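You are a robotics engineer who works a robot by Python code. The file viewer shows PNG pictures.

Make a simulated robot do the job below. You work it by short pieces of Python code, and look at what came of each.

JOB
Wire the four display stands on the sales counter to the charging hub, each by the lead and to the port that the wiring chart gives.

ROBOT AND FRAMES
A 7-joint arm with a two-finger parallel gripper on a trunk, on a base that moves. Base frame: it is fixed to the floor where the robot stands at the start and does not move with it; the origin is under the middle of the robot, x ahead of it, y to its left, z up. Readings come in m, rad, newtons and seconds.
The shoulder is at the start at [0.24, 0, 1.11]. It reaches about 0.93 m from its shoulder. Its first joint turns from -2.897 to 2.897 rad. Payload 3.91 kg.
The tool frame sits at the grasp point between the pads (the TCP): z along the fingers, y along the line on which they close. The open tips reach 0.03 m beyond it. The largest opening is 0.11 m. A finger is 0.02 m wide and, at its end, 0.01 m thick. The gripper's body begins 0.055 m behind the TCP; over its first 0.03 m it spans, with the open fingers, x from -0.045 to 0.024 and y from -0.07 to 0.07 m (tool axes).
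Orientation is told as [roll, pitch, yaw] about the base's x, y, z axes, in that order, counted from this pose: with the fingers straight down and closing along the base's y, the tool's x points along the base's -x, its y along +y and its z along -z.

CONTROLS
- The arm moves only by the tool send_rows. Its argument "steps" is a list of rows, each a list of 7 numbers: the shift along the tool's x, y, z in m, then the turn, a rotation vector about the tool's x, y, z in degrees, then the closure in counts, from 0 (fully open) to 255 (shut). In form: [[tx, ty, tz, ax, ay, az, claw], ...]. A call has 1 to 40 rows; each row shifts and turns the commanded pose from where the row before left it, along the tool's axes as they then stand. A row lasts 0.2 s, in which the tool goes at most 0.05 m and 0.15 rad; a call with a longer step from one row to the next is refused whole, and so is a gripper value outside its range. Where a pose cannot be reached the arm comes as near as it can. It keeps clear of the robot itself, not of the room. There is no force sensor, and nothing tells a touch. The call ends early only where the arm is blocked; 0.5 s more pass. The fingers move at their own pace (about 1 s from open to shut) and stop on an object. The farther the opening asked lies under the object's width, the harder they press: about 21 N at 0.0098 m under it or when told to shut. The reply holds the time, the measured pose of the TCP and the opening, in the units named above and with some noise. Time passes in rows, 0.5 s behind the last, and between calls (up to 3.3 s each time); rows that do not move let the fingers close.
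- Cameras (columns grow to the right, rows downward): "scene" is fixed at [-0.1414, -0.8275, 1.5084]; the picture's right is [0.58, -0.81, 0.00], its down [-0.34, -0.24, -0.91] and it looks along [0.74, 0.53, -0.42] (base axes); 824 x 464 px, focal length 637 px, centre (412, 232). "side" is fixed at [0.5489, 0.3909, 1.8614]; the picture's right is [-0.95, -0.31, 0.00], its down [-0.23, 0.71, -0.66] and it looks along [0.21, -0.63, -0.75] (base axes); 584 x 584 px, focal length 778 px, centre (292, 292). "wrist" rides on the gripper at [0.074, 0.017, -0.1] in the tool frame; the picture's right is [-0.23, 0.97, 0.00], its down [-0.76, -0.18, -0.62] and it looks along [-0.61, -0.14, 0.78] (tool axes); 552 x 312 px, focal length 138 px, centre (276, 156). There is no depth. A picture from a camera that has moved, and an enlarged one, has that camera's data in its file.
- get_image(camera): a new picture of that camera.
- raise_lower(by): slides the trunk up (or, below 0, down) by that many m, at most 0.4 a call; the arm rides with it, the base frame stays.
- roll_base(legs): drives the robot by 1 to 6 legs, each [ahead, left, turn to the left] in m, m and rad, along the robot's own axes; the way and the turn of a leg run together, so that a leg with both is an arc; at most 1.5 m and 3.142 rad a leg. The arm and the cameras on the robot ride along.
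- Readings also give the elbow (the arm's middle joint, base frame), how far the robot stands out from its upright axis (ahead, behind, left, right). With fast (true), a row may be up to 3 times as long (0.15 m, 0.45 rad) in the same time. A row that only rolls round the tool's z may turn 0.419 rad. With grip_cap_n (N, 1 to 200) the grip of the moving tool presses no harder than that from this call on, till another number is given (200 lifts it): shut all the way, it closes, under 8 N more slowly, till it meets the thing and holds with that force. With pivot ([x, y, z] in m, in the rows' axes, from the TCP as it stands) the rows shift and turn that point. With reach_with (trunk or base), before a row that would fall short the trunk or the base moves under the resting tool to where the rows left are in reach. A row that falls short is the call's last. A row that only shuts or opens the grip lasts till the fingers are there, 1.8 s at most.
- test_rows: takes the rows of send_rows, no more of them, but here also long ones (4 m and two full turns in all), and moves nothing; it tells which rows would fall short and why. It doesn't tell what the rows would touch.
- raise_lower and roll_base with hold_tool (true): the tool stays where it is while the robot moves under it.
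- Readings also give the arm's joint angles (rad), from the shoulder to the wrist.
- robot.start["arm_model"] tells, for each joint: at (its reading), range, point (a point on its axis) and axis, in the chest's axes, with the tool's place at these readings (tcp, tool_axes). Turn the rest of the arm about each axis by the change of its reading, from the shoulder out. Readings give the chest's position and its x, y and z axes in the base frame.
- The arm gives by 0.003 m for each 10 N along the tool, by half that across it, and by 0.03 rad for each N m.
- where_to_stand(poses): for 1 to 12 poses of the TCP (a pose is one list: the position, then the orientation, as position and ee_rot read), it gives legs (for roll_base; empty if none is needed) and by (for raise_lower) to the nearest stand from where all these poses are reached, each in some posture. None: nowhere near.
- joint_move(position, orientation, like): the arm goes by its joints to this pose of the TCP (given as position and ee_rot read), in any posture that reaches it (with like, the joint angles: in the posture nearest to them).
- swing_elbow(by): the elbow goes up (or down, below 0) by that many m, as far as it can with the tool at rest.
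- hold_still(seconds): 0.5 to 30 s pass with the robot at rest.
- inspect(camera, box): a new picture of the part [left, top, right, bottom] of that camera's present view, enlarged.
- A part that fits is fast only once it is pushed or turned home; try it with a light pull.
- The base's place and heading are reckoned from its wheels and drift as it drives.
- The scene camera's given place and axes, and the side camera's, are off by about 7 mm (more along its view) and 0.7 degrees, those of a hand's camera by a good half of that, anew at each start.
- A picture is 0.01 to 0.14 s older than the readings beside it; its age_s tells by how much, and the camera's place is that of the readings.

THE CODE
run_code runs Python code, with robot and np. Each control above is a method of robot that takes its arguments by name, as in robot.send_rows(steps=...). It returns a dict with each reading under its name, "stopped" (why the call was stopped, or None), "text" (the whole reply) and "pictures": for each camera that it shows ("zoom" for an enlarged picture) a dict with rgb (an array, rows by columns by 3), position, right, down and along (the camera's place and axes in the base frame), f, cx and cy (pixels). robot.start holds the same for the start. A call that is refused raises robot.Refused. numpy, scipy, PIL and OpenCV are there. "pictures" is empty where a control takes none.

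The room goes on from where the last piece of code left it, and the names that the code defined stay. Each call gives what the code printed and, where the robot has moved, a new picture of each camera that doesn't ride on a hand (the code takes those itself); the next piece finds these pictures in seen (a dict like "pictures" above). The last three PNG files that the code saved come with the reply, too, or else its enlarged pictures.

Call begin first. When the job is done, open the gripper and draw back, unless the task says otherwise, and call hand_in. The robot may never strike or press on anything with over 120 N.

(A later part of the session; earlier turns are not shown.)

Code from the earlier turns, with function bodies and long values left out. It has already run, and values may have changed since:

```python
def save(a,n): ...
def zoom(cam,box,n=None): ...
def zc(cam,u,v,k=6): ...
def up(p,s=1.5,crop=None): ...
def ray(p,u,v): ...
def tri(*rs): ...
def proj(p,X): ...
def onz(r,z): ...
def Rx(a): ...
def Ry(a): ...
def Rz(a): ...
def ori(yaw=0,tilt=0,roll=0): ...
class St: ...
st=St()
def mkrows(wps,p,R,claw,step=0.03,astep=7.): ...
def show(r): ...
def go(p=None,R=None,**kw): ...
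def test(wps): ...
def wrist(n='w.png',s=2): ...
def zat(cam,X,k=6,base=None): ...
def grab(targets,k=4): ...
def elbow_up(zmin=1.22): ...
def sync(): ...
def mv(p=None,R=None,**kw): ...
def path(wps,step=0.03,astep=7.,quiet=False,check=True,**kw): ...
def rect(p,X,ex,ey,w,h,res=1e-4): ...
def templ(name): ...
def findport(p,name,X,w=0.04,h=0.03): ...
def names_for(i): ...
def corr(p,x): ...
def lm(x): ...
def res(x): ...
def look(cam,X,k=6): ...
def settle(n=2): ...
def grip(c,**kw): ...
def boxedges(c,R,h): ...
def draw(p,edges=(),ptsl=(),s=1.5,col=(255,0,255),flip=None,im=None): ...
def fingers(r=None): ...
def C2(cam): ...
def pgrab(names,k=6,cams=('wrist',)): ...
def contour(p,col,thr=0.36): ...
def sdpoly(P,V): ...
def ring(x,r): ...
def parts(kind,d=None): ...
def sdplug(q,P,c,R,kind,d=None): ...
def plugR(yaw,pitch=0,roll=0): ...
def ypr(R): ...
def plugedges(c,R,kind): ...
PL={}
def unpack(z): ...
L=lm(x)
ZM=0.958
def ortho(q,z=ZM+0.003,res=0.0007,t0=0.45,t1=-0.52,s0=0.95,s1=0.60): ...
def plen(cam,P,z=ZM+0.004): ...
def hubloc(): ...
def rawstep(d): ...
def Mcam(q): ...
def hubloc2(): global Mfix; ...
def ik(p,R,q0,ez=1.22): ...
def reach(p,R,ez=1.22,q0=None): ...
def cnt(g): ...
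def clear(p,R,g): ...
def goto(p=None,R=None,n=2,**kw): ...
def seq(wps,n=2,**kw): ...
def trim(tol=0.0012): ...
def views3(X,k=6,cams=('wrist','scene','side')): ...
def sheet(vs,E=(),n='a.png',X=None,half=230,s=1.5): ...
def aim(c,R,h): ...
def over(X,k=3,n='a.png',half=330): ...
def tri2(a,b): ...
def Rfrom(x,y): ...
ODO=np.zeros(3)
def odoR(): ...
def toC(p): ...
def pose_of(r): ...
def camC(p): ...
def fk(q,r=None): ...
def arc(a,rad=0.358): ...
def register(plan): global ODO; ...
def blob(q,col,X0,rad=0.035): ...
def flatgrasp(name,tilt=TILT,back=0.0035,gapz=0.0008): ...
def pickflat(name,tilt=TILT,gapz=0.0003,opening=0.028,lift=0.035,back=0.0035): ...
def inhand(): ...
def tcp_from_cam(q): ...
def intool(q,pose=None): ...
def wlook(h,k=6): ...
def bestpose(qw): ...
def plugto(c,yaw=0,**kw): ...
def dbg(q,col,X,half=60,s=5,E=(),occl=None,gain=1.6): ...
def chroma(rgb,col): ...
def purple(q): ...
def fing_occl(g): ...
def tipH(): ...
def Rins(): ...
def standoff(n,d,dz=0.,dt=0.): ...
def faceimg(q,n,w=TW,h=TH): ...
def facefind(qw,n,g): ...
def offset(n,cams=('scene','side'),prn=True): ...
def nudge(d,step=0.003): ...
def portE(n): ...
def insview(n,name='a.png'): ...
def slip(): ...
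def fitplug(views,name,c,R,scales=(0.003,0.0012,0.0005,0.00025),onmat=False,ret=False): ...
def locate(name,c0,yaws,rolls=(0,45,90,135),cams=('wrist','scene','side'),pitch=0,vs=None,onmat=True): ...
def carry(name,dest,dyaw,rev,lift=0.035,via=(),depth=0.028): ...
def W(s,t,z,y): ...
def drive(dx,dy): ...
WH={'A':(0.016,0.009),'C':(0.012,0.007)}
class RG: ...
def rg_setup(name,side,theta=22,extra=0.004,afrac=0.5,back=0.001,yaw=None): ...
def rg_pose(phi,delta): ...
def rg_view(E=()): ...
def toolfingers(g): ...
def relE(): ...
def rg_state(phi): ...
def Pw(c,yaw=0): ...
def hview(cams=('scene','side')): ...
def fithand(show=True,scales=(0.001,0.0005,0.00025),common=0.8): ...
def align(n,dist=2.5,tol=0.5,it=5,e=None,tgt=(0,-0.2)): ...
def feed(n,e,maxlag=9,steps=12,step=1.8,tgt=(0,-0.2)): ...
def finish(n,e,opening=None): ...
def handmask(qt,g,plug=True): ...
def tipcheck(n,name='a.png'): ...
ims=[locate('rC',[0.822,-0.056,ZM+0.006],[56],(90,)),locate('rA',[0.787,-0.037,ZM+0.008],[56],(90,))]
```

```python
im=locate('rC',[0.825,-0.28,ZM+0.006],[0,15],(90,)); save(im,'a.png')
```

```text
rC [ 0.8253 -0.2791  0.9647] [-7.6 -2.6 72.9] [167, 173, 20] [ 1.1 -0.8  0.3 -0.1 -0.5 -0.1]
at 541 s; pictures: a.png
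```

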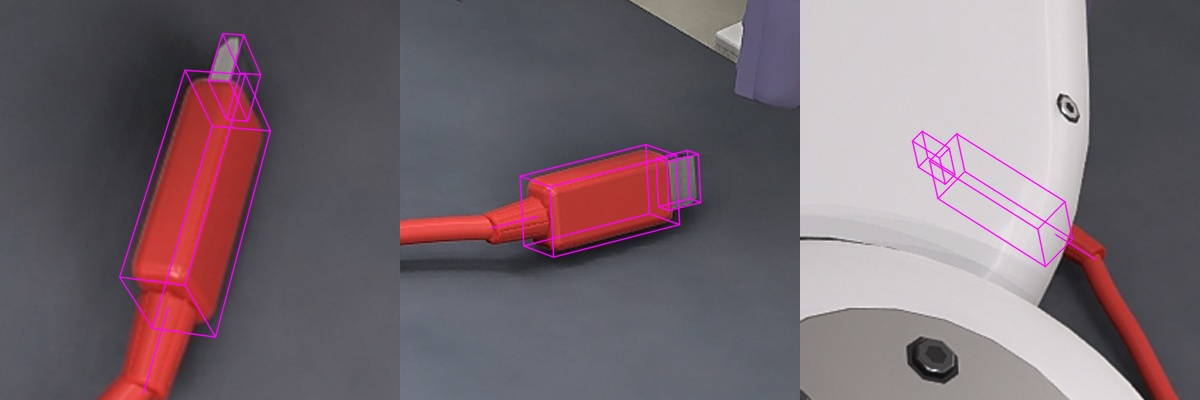

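```python
def roller(name,side,delta=0.002,view=True):
    "roll an upright plug flat under the shut fingertips; side=+1: to its left"
    c,Rp=PL[name]; y,_,ro=ypr(Rp); lean=((90-ro) if ro>0 else (-90-ro))*side
    w,h_=WH[name[1]]; rho=np.hypot(w,h_); a0=np.degrees(np.arctan2(h_,w)); u=Rz(y)[:,1]*side; ez=np.array([0,0,1.])
    R=ori(y,0,0)
    def arcp(al,r): al=np.radians(al); return r*(np.sin(al)*u+np.cos(al)*ez)
    al=-a0+max(lean,0)
    piv=c-arcp(al,rho/2); piv[2]=ZM
    P=lambda al,d: piv+arcp(al,rho-d)-R@[0,0,0.03]
    grip(255); goto(P(al,0)+[0,0,0.012],R,step=0.012); elbow_up(1.2); trim(0.0008)
    goto(P(al,delta),R,step=0.004)
    ims=[sheet(views3(c),(),None,X=c,half=200)]
    als=np.linspace(al,90-a0,9)[1:]
    seq([(P(a,delta*(1 if a<40 else 0.8)),R) for a in als],step=0.003)
    c2=piv+u*w/2+ez*h_/2
    ims.append(sheet(views3(c2),(),None,X=c2,half=200))
    goto(st.p+[0,0,0.004],step=0.002,quiet=True); goto(st.p+[0,0,0.04],step=0.012,quiet=True); grip(cnt(0.045))
    ims.append(sheet(views3(c2),(),None,X=c2,half=200)); save(np.vstack(ims),'a.png'); return c2
print(WH)
c2=roller('rC',+1)
```

```text
{'A': (0.016, 0.009), 'C': (0.012, 0.007)}
gap 0.0
t 543.1 p [ 0.8221 -0.2801  1.0132] err mm [-3.0263  0.5772 -0.3304] rot err [-0.11  0.02  0.06] gap 0.0 q [-0.283, 1.815, 1.548, 1.522, 1.326, 1.604, 2.028] elb [0.67 0.05 1.2 ]  
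t 543.8 p [ 0.8245 -0.2814  1.0145] err mm [-0.595  -0.7414  0.9696] rot err [-0.11  0.01  0.29] gap 0.0 q [-0.278, 1.815, 1.55, 1.51, 1.328, 1.604, 2.035] elb [0.67 0.05 1.2 ]  
t 545.1 p [ 0.825  -0.2817  1.0002] err mm [-0.1959 -1.551   0.6175] rot err [-0.11  0.01  0.29] gap 0.0 q [-0.278, 1.799, 1.564, 1.52, 1.342, 1.588, 2.028] elb [0.68 0.05 1.19]  
t 547.2 p [ 0.827  -0.2693  0.9942] err mm [ 0.1387 -2.284   0.0062] rot err [-0.11  0.01  0.29] gap 0.0 q [-0.312, 1.792, 1.566, 1.55, 1.349, 1.58, 2.035] elb [0.67 0.06 1.19]  
gap 0.0447
at 550 s; pictures: scene, side, a.png
```

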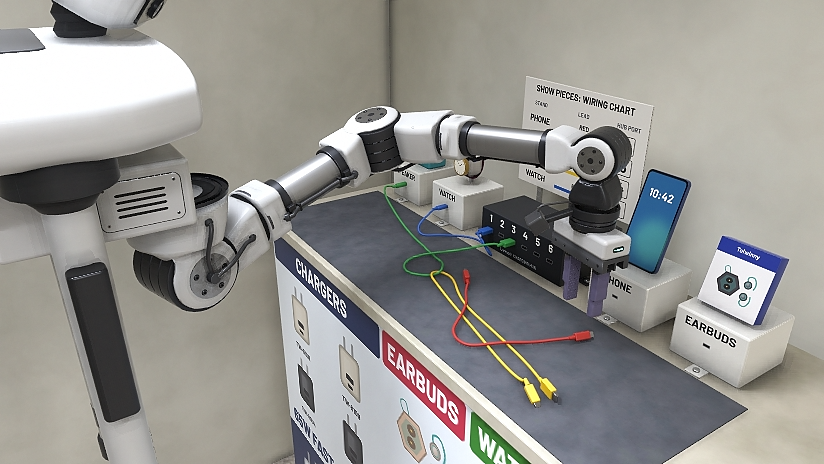

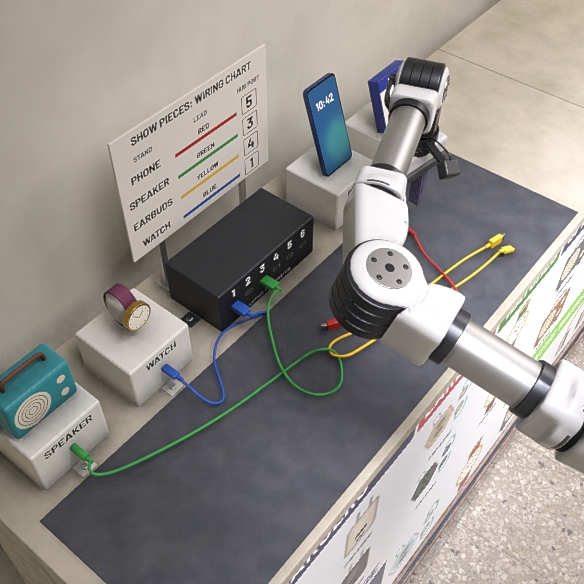

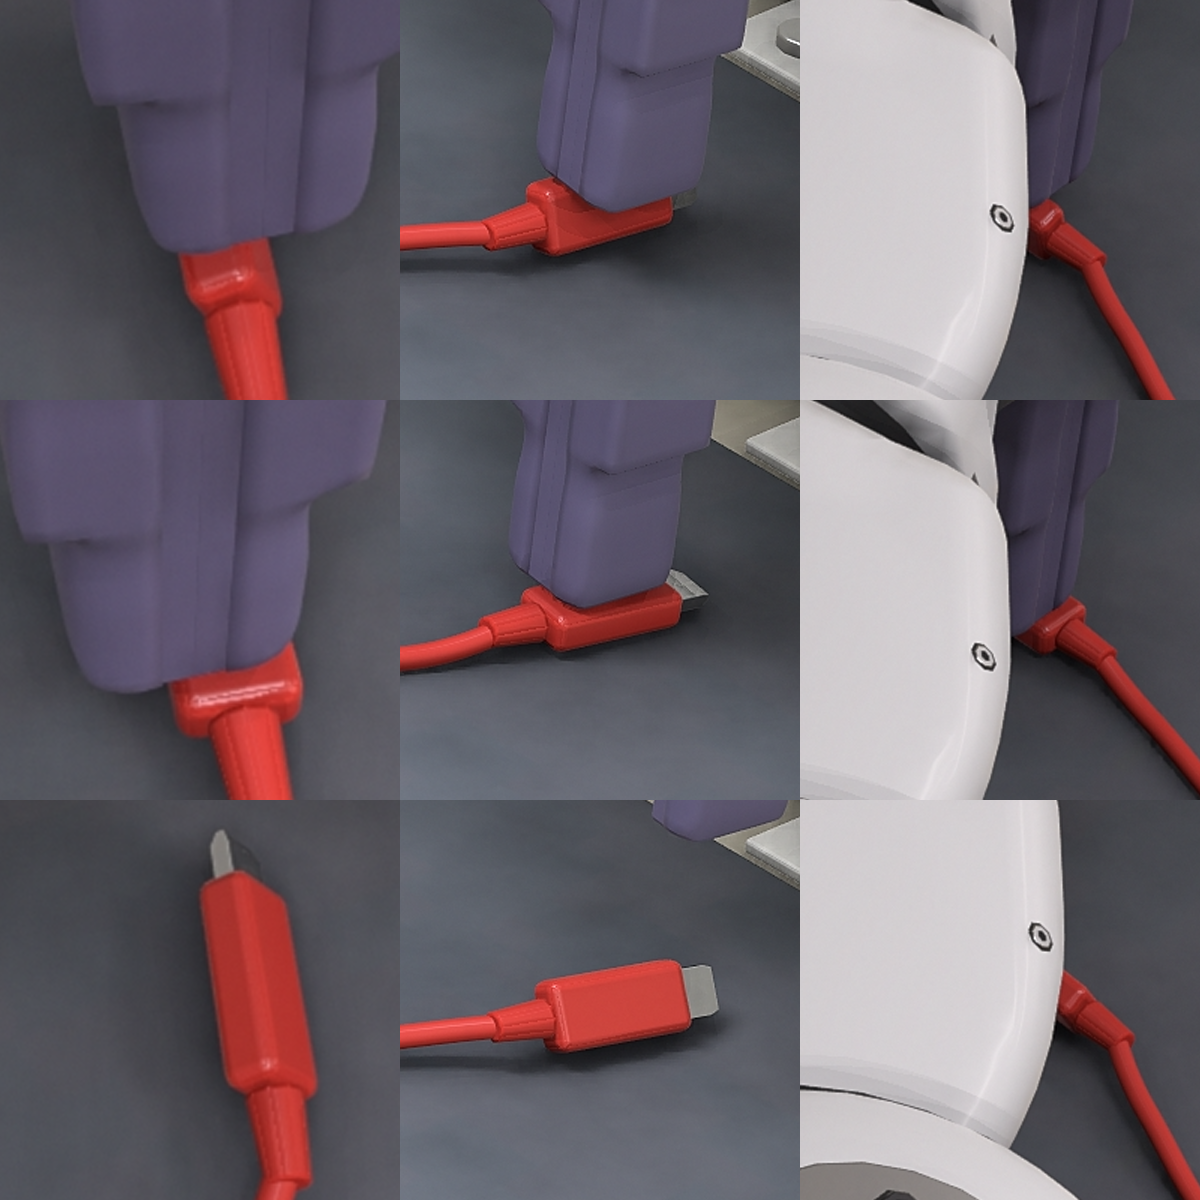

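```python
im0=locate('rC',c2,[0],(55,))
seq([(np.array([0.80,-0.12,1.04]),ori(30,0)),(np.array([0.785,-0.04,1.03]),ori(57,0))]); elbow_up(1.2); settle(1)
im=locate('rA',[0.787,-0.036,ZM+0.008],[60],(90,)); save(np.vstack([im0,im]),'a.png')
```

```text
rC [ 0.823  -0.2773  0.965 ] [-13.5  -2.2  58.6] [169, 168, 37] [ 0.2 -1.   0.3 -0.2 -0.4  0. ]
t 553.0 p [ 0.7854 -0.041   1.0331] err mm [ 0.3663 -0.9943  3.1   ] rot err [ 0.   -0.21  0.14] gap 0.0447 q [-0.942, 1.874, 1.449, 1.909, 1.246, 1.578, 1.161] elb [0.56 0.24 1.22]  
rA [ 0.7886 -0.0362  0.9653] [59.8 -0.1 88. ] [189, 104, 0] [-0.4  0.3 -0.  -0.5  0.   0. ]
at 553 s; pictures: scene, side, a.png
```

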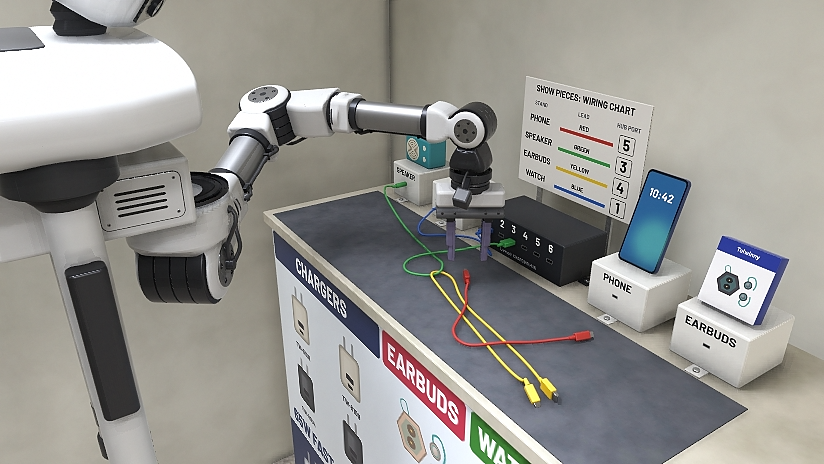

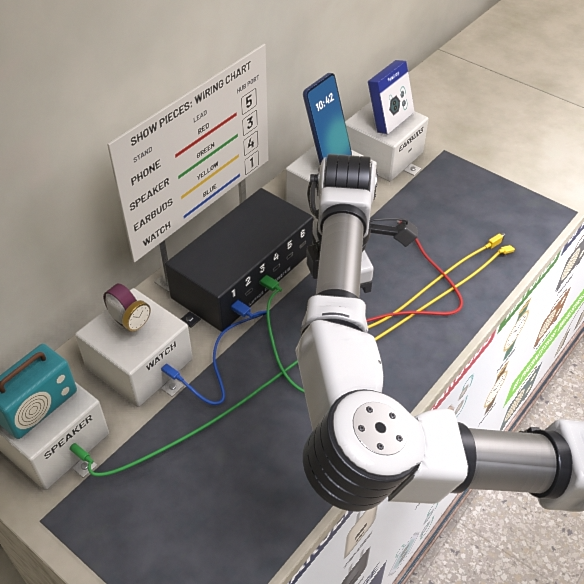

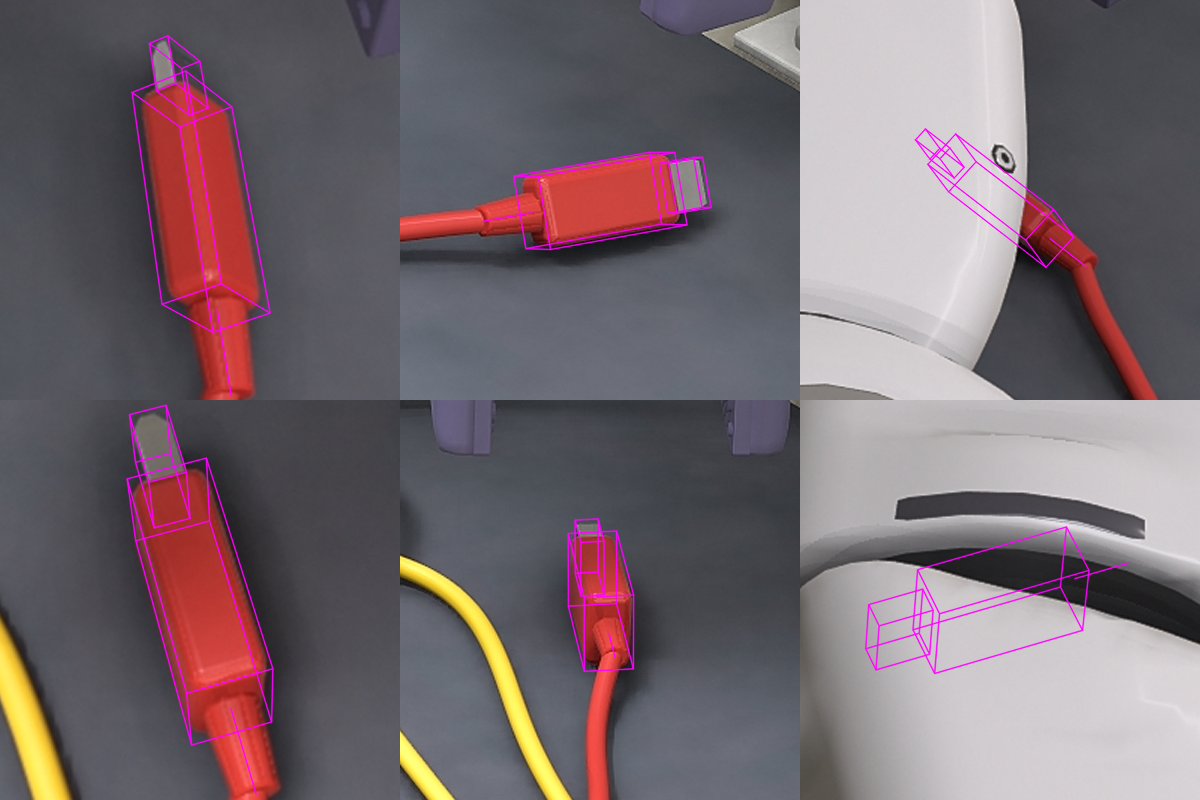

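```python
c2=roller('rA',-1)
```

```text
gap 0.0001
t 555.3 p [ 0.7843 -0.0354  1.017 ] err mm [-0.365  -1.4621  1.    ] rot err [0.   0.   0.22] gap 0.0001 q [-0.956, 1.862, 1.475, 1.929, 1.267, 1.555, 1.117] elb [0.55 0.25 1.21]  
t 556.0 p [ 0.7857 -0.0346  1.0168] err mm [ 1.0581 -0.7038  0.8   ] rot err [ 0.02 -0.08  0.05] gap 0.0001 q [-0.956, 1.861, 1.477, 1.929, 1.269, 1.553, 1.117] elb [0.55 0.25 1.21]  
t 557.4 p [ 0.7854 -0.0335  1.0043] err mm [-0.1243  0.9463  2.0432] rot err [-0.15 -0.38  0.17] gap 0.0001 q [-0.958, 1.843, 1.499, 1.943, 1.293, 1.532, 1.114] elb [0.55 0.25 1.21]  
t 561.1 p [ 0.8023 -0.0455  1.002 ] err mm [-2.7536  0.2834  5.7844] rot err [0.38 0.31 0.05] gap 0.0001 q [-0.892, 1.841, 1.52, 1.868, 1.297, 1.546, 1.122] elb [0.57 0.23 1.21]  
gap 0.0445
at 565 s; pictures: scene, side, a.png
```

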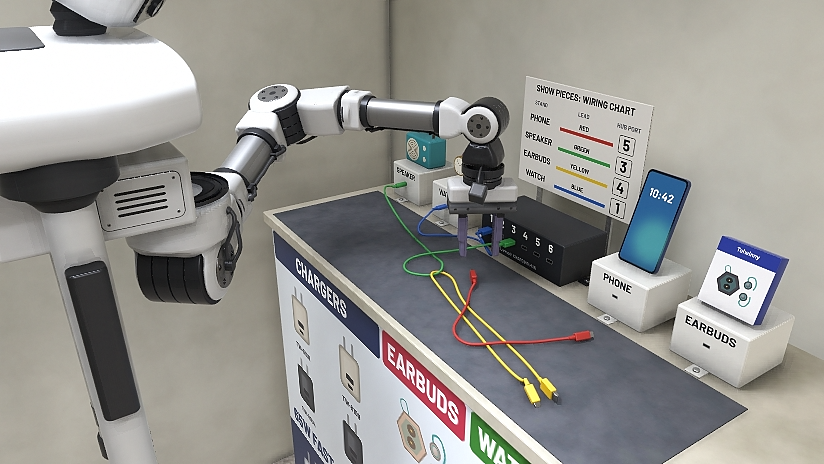

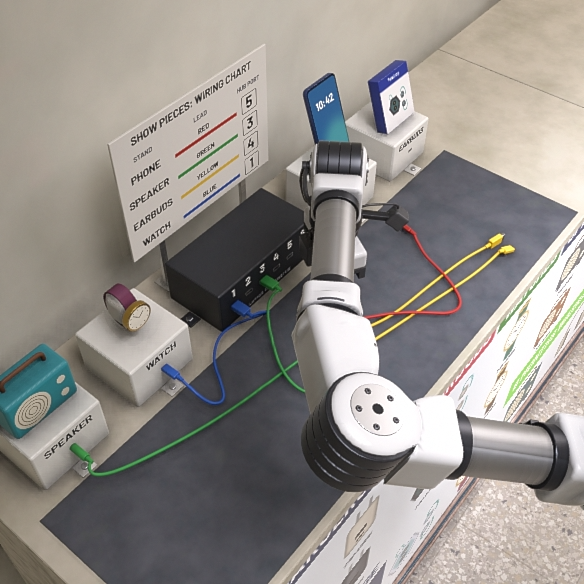

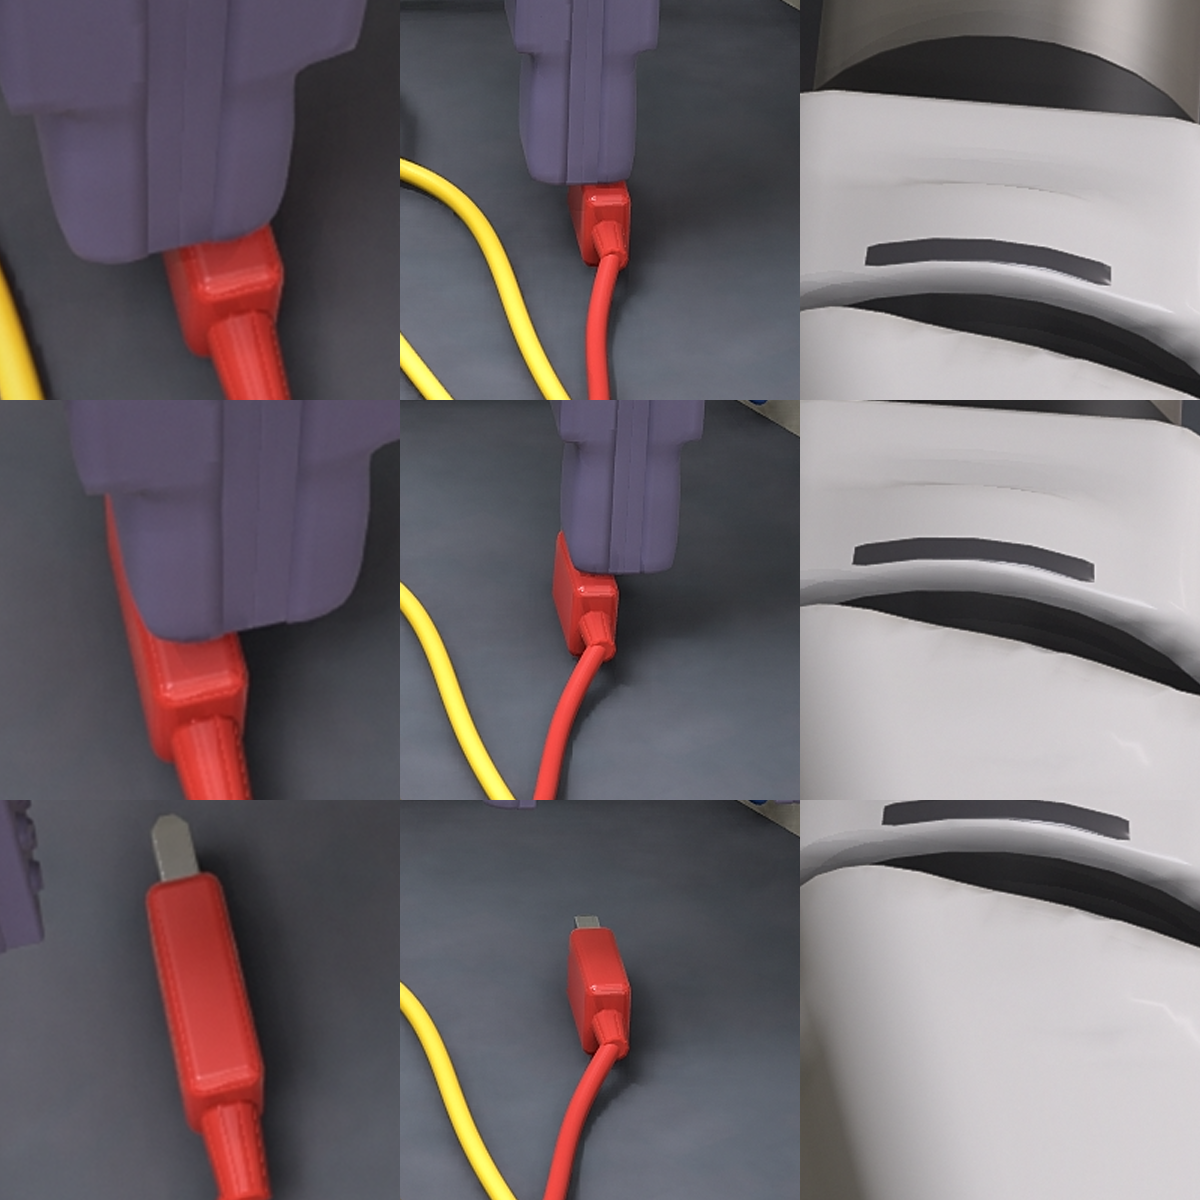

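```python
im=locate('rA',[0.80,-0.045,ZM+0.008],[62],(90,))
rg_setup('rA',-1,theta=22,extra=0.004,afrac=0.55)
grip(cnt(RG.g)); p,R=rg_pose(0,0); print(clear(p,R,RG.g))
goto(p+[0,0,0.02],R); elbow_up(1.2); trim(0.0008); goto(p+[0,0,0.003],R,step=0.005); trim(0.0006)
i1=rg_state(0)
save(np.vstack([im,i1]),'a.png')
```

```text
rA [ 0.7988 -0.0432  0.9653] [59.5 -0.1 88.2] [187, 109, 0] [ 0.7  0.6  0.3 -0.3  0.   0. ]
gap 0.0194
[  4.8  68.6 106.1]
t 566.6 p [ 0.7802 -0.0359  1.0161] err mm [-0.0446 -2.4785 -1.9694] rot err [-0.13  0.01 -0.14] gap 0.0194 q [-1.164, 1.761, 1.395, 2.176, 1.501, 1.267, 1.051] elb [0.5  0.29 1.18]  
t 568.6 p [ 0.7792 -0.0327  1.0171] err mm [-1.0364  0.6753 -0.9694] rot err [ 0.04  0.18 -0.2 ] gap 0.0194 q [-1.206, 2.114, 1.567, 2.175, 1.271, 0.922, 1.134] elb [0.47 0.26 1.3 ]  
t 569.8 p [ 0.7798 -0.0313  1.0013] err mm [-0.4018  2.0956  0.2306] rot err [ 0.04  0.18 -0.2 ] gap 0.0194 q [-1.194, 1.984, 1.543, 2.185, 1.389, 1.012, 1.082] elb [0.48 0.28 1.26]  
t 570.7 p [ 0.7802 -0.0337  1.0006] err mm [-0.0474 -0.2313 -0.4694] rot err [-0.3  -0.29  0.49] gap 0.0194 q [-1.192, 1.957, 1.527, 2.19, 1.417, 1.035, 1.058] elb [0.49 0.28 1.25]  
phi -2.5 yaw 59.8 E (long,thin,height) [np.float64(11.6), np.float64(-0.4), np.float64(18.7)] other [np.float64(5.0), np.float64(17.8), np.float64(11.3)] [180, 91, 41] gap 0.0194
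at 571 s; pictures: scene, side, a.png
```

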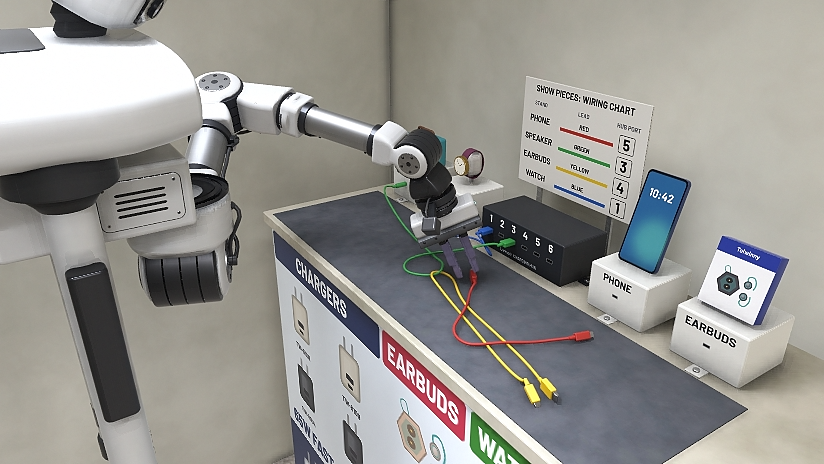

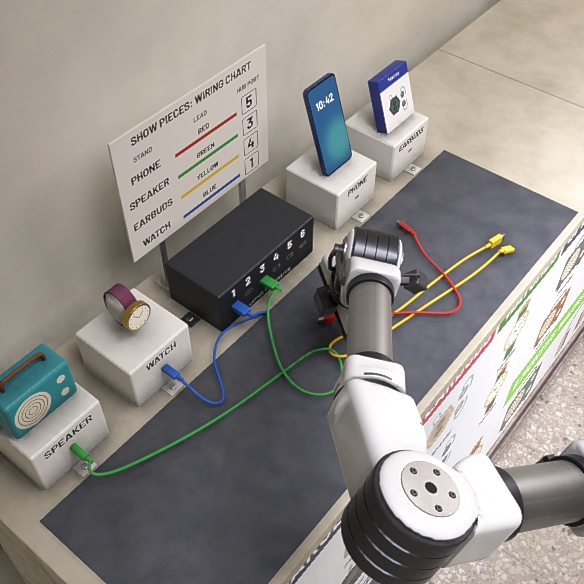

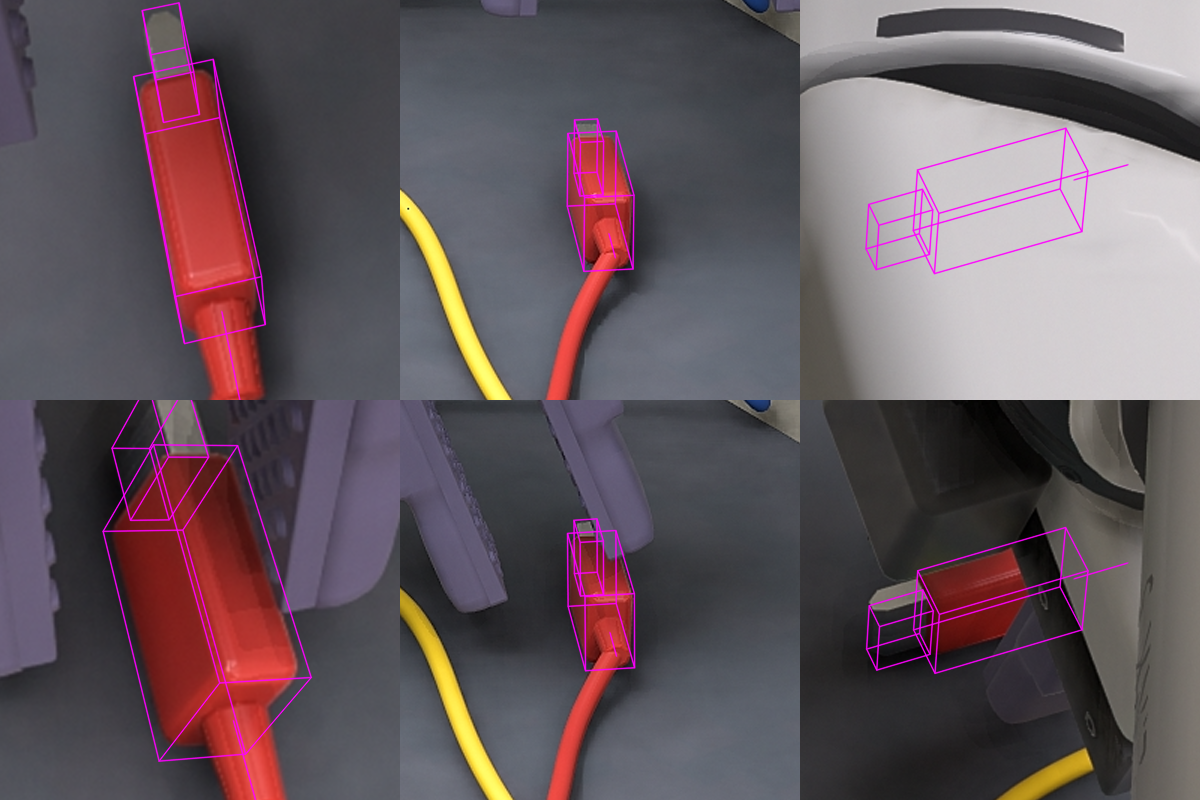

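```python
RG.piv=RG.piv-RG.u*0.001
goto(*rg_pose(0,0.003),step=0.003); i1=rg_state(0)
seq([rg_pose(f,0.003) for f in (8,16,24)],step=0.003); i2=rg_state(20)
seq([rg_pose(f,0.003) for f in (30,36,42)],step=0.003); i3=rg_state(38)
save(np.vstack([i1,i2,i3]),'a.png')
```

```text
t 571.5 p [ 0.7805 -0.0341  0.9962] err mm [ 0.3223 -0.7201  0.9965] rot err [-0.29 -0.16  0.32] gap 0.0194 q [-1.185, 1.885, 1.513, 2.197, 1.477, 1.089, 1.038] elb [0.49 0.29 1.23]  
phi -19.6 yaw 62.4 E (long,thin,height) [np.float64(5.3), np.float64(-3.8), np.float64(15.0)] other [np.float64(4.3), np.float64(15.5), np.float64(7.7)] [113, 34, 37] gap 0.0194
t 572.6 p [ 0.7856 -0.0371  0.9987] err mm [ 0.5151 -0.8065  2.9793] rot err [-0.27 -0.57  0.49] gap 0.0197 q [-1.164, 1.885, 1.518, 2.18, 1.48, 1.089, 1.035] elb [0.5  0.29 1.22]  
phi 24.3 yaw 59.4 E (long,thin,height) [np.float64(7.3), np.float64(-0.5), np.float64(15.4)] other [np.float64(-7.0), np.float64(12.9), np.float64(7.8)] [167, 93, 44] gap 0.0197
t 573.7 p [ 0.7887 -0.0375  0.9968] err mm [0.0998 0.8924 2.2512] rot err [-0.31 -0.42  0.26] gap 0.0197 q [-1.157, 1.881, 1.524, 2.169, 1.48, 1.089, 1.04] elb [0.5  0.29 1.22]  
phi 26.2 yaw 59.8 E (long,thin,height) [np.float64(7.2), np.float64(-3.9), np.float64(13.3)] other [np.float64(-7.6), np.float64(9.1), np.float64(5.7)] [217, 94, 58] gap 0.0197
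at 574 s; pictures: scene, side, a.png
```

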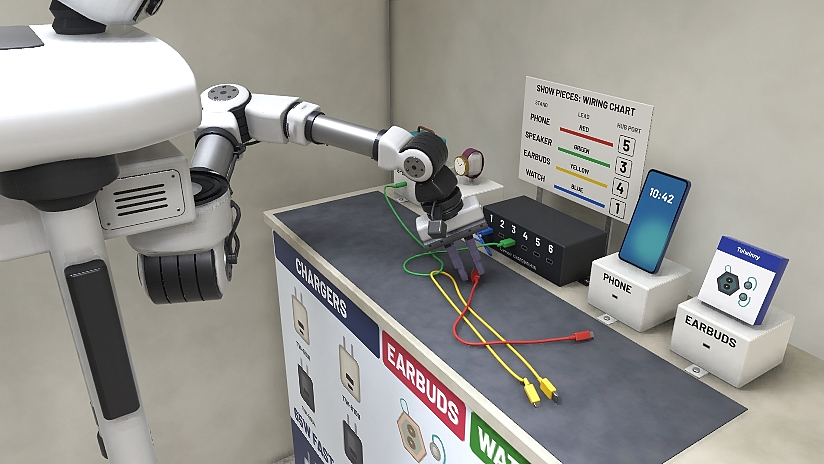

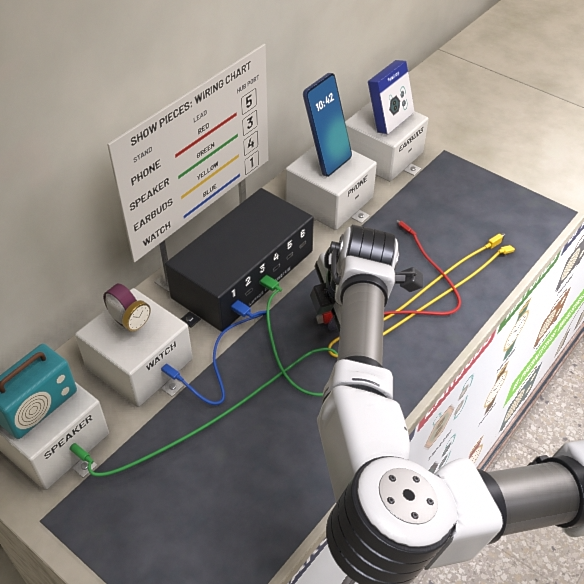

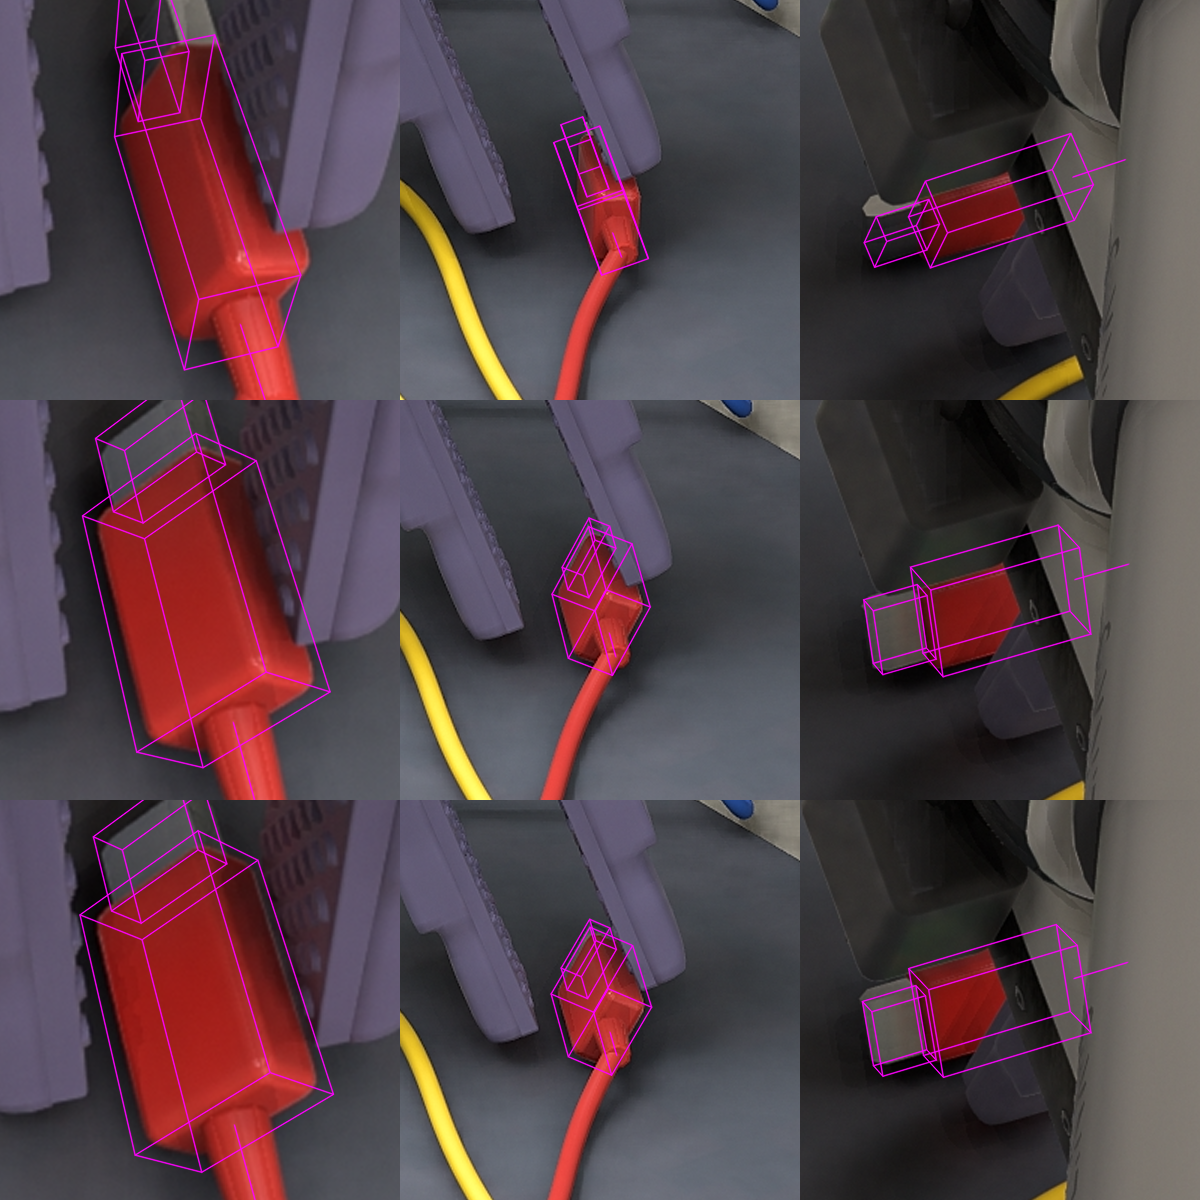

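```python
p0=st.p.copy()
goto(p0+[0,0,0.009],step=0.003); i1=rg_state(26)
goto(st.p+RG.u*0.016,step=0.003); i2=rg_state(70)
goto(st.p+[0,0,0.03],step=0.01); i3=rg_view()
save(np.vstack([i1,i2,i3]),'a.png')
```

```text
t 574.8 p [ 0.7886 -0.0369  1.0048] err mm [-0.0211  1.4885  1.2512] rot err [-0.24 -0.19  0.49] gap 0.0193 q [-1.161, 1.892, 1.503, 2.164, 1.457, 1.103, 1.049] elb [0.49 0.29 1.23]  
phi -0.9 yaw 64.3 E (long,thin,height) [np.float64(14.8), np.float64(-7.8), np.float64(22.8)] other [np.float64(7.7), np.float64(10.1), np.float64(15.4)] [174, 119, 60] gap 0.0193
t 576.5 p [ 0.8016 -0.0455  1.0068] err mm [-0.773   0.9945  3.2512] rot err [-0.3  -0.29  0.26] gap 0.0193 q [-1.114, 1.892, 1.515, 2.122, 1.459, 1.105, 1.045] elb [0.51 0.27 1.23]  
phi 53.9 yaw 65.6 E (long,thin,height) [np.float64(23.3), np.float64(-0.3), np.float64(22.7)] other [np.float64(4.6), np.float64(4.2), np.float64(15.3)] [82, 26, 43] gap 0.0193
t 577.6 p [ 0.8011 -0.0465  1.0347] err mm [-1.3279 -0.0742  1.1512] rot err [-0.3  -0.29  0.26] gap 0.0193 q [-1.119, 1.885, 1.436, 2.101, 1.417, 1.178, 1.066] elb [0.51 0.28 1.23]
at 578 s; pictures: scene, side, a.png
```

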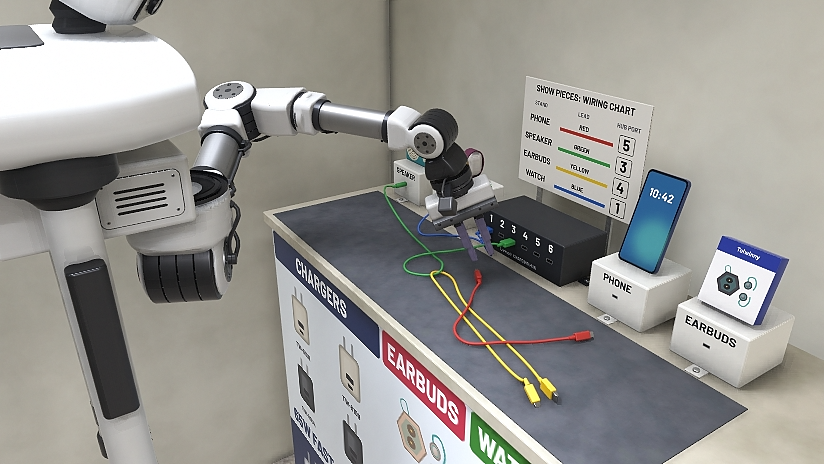

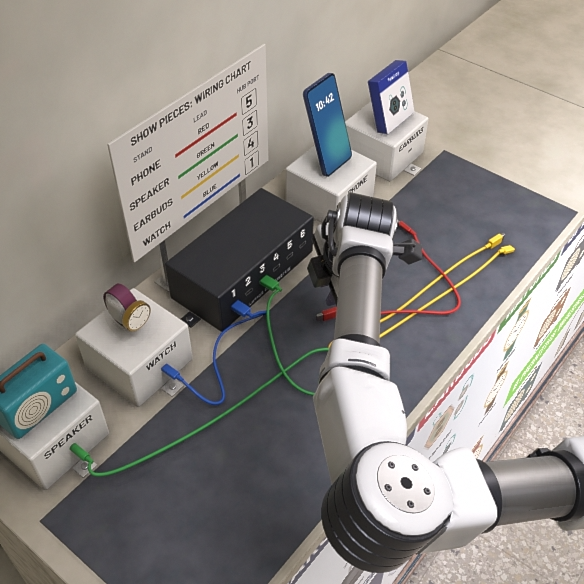

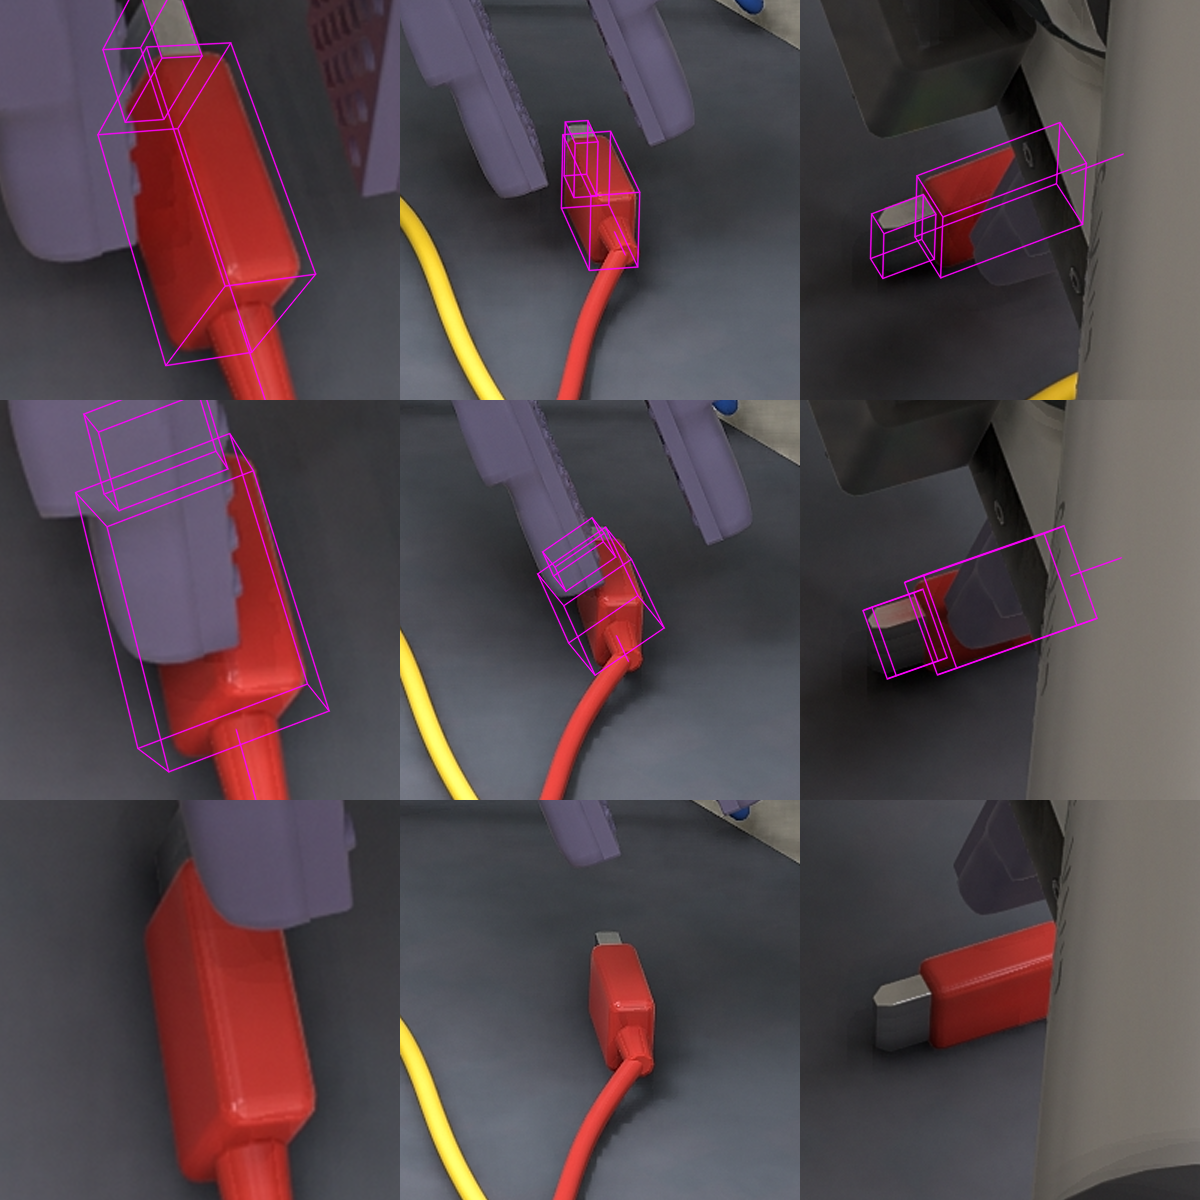

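```python
grip(cnt(0.045)); goto(np.array([0.803,-0.047,1.03]),ori(62,0,0)); elbow_up(1.2); settle(1)
im=locate('rA',[0.805,-0.047,ZM+0.008],[65],(90,)); save(im,'a.png')
q=None
for ro in (0,15,30,45,50,55):
    R=ori(5,0,ro); p=np.array([0.79,-0.09,ZM+0.012])-R@[0,0,0.03]; q=reach(p,R,q0=q); print(ro,clear(p,R,0.009))
```

```text
gap 0.0446
t 579.7 p [ 0.8018 -0.0463  1.0305] err mm [-1.1669  0.7394  0.5   ] rot err [ 0.05 -0.15  0.35] gap 0.0446 q [-0.904, 1.923, 1.503, 1.855, 1.216, 1.534, 1.103] elb [0.56 0.23 1.23]  
rA [ 0.8056 -0.0477  0.9652] [60.1 -0.2 88.1] [194, 109, 0] [ 0.6  0.7  0.2 -0.4  0.   0. ]
q [-0.82  1.88  1.54  1.9   1.27  1.5   1.98] err 0.0 elb [0.59 0.21 1.22]
0 [ 12.  97. 122.]
q [-0.66  1.88  1.58  1.84  1.35  1.73  1.89] err 0.0 elb [0.62 0.17 1.22]
15 [  8.2  78.6 121.8]
q [-0.5   1.89  1.67  1.77  1.41  1.92  1.84] err 0.0 elb [0.65 0.12 1.22]
30 [  4.8  55.6 112.4]
q [-0.32  1.97  1.88  1.69  1.38  2.01  1.83] err 0.0 elb [0.66 0.06 1.24]
45 [ 1.7 29.7 94.5]
q [-0.25  2.01  1.98  1.66  1.35  2.01  1.84] err 0.0 elb [0.66 0.04 1.25]
50 [ 0.9 20.7 86.8]
q [-0.17  2.05  2.1   1.63  1.32  2.01  1.85] err 0.0 elb [0.66 0.01 1.26]
55 [ 0.1 11.6 78.4]
at 580 s; pictures: scene, side, a.png
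```

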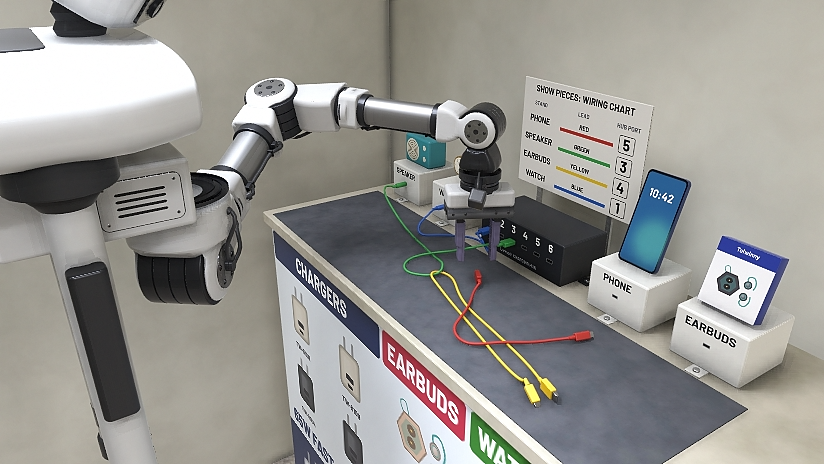

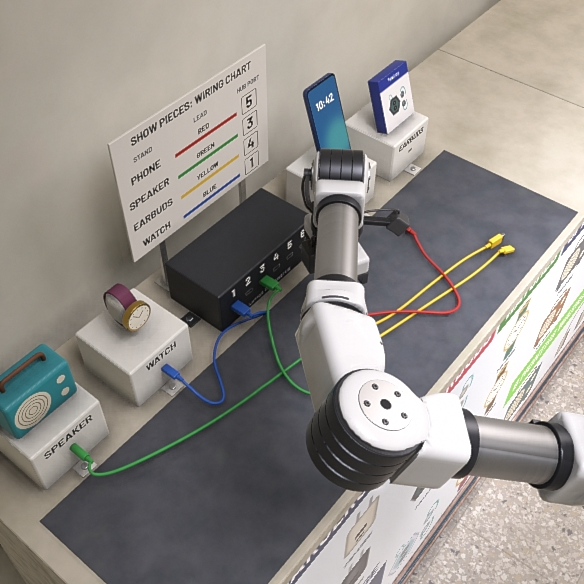

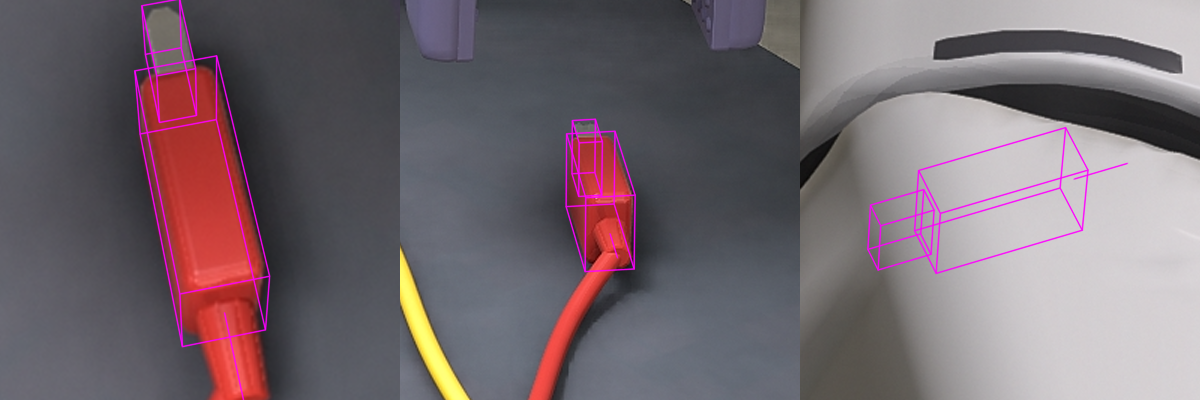

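```python
c,Rp=PL['rA']; R=ori(ypr(Rp)[0]); hh=np.array([0,0,0.030]); pg=aim([c[0],c[1],ZM+0.008],R,hh)
grip(cnt(0.021)); goto(pg+[0,0,0.015],R); trim(); goto(pg,R,step=0.006); grip(255)
goto(st.p+[0,0,0.015],step=0.008,quiet=True)
X=np.array([0.80,-0.08,ZM+0.022])
seq([(aim(X,ori(5),hh),ori(5))],step=0.015,astep=6)
iC0=sheet([look('scene',PL['rC'][0])],(),None,X=PL['rC'][0],half=200)
seq([(aim(X,ori(5,0,ro),hh),ori(5,0,ro)) for ro in (10,20,30,40,50)],step=0.015,astep=5); 
iC1=sheet([look('scene',PL['rC'][0])],(),None,X=PL['rC'][0],half=200)
iC2=sheet([look('side',PL['rC'][0])],(),None,X=PL['rC'][0],half=200)
save(np.vstack([np.hstack([iC0,iC1,iC2]),sheet(views3(X),(),None,X=X,half=200)]),'a.png'); wrist()
```

```text
gap 0.0214
t 581.7 p [ 0.8049 -0.0468  1.0119] err mm [-0.6925  0.9137  0.9   ] rot err [-0.01 -0.26  0.09] gap 0.0214 q [-0.895, 1.895, 1.532, 1.862, 1.253, 1.511, 1.131] elb [0.57 0.23 1.23]  
t 582.3 p [ 0.8047 -0.0461  1.0122] err mm [-0.9426  1.5676  1.2   ] rot err [-0.01 -0.26  0.09] gap 0.0214 q [-0.892, 1.895, 1.534, 1.859, 1.253, 1.511, 1.131] elb [0.57 0.23 1.23]  
t 583.4 p [ 0.8061 -0.0465  0.9955] err mm [ 0.464   1.2489 -0.5   ] rot err [-0.01 -0.26  0.09] gap 0.0214 q [-0.89, 1.874, 1.56, 1.869, 1.279, 1.489, 1.126] elb [0.57 0.23 1.22]  
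gap 0.0082
t 587.6 p [ 0.7998 -0.0793  1.0113] err mm [-0.2133  0.7317  1.3   ] rot err [ 0.07 -0.11  0.23] gap 0.0081 q [-0.82, 1.812, 1.471, 1.868, 1.314, 1.593, 1.993] elb [0.59 0.22 1.2 ]  
t 590.2 p [ 0.8024 -0.1021  0.9989] err mm [ 0.424   0.7605 -0.3836] rot err [-0.08 -0.12  0.17] gap 0.0081 q [-0.269, 2.016, 1.974, 1.635, 1.372, 2.014, 1.88] elb [0.66 0.04 1.25]
at 590 s; pictures: scene, side, a.png, w.png
```

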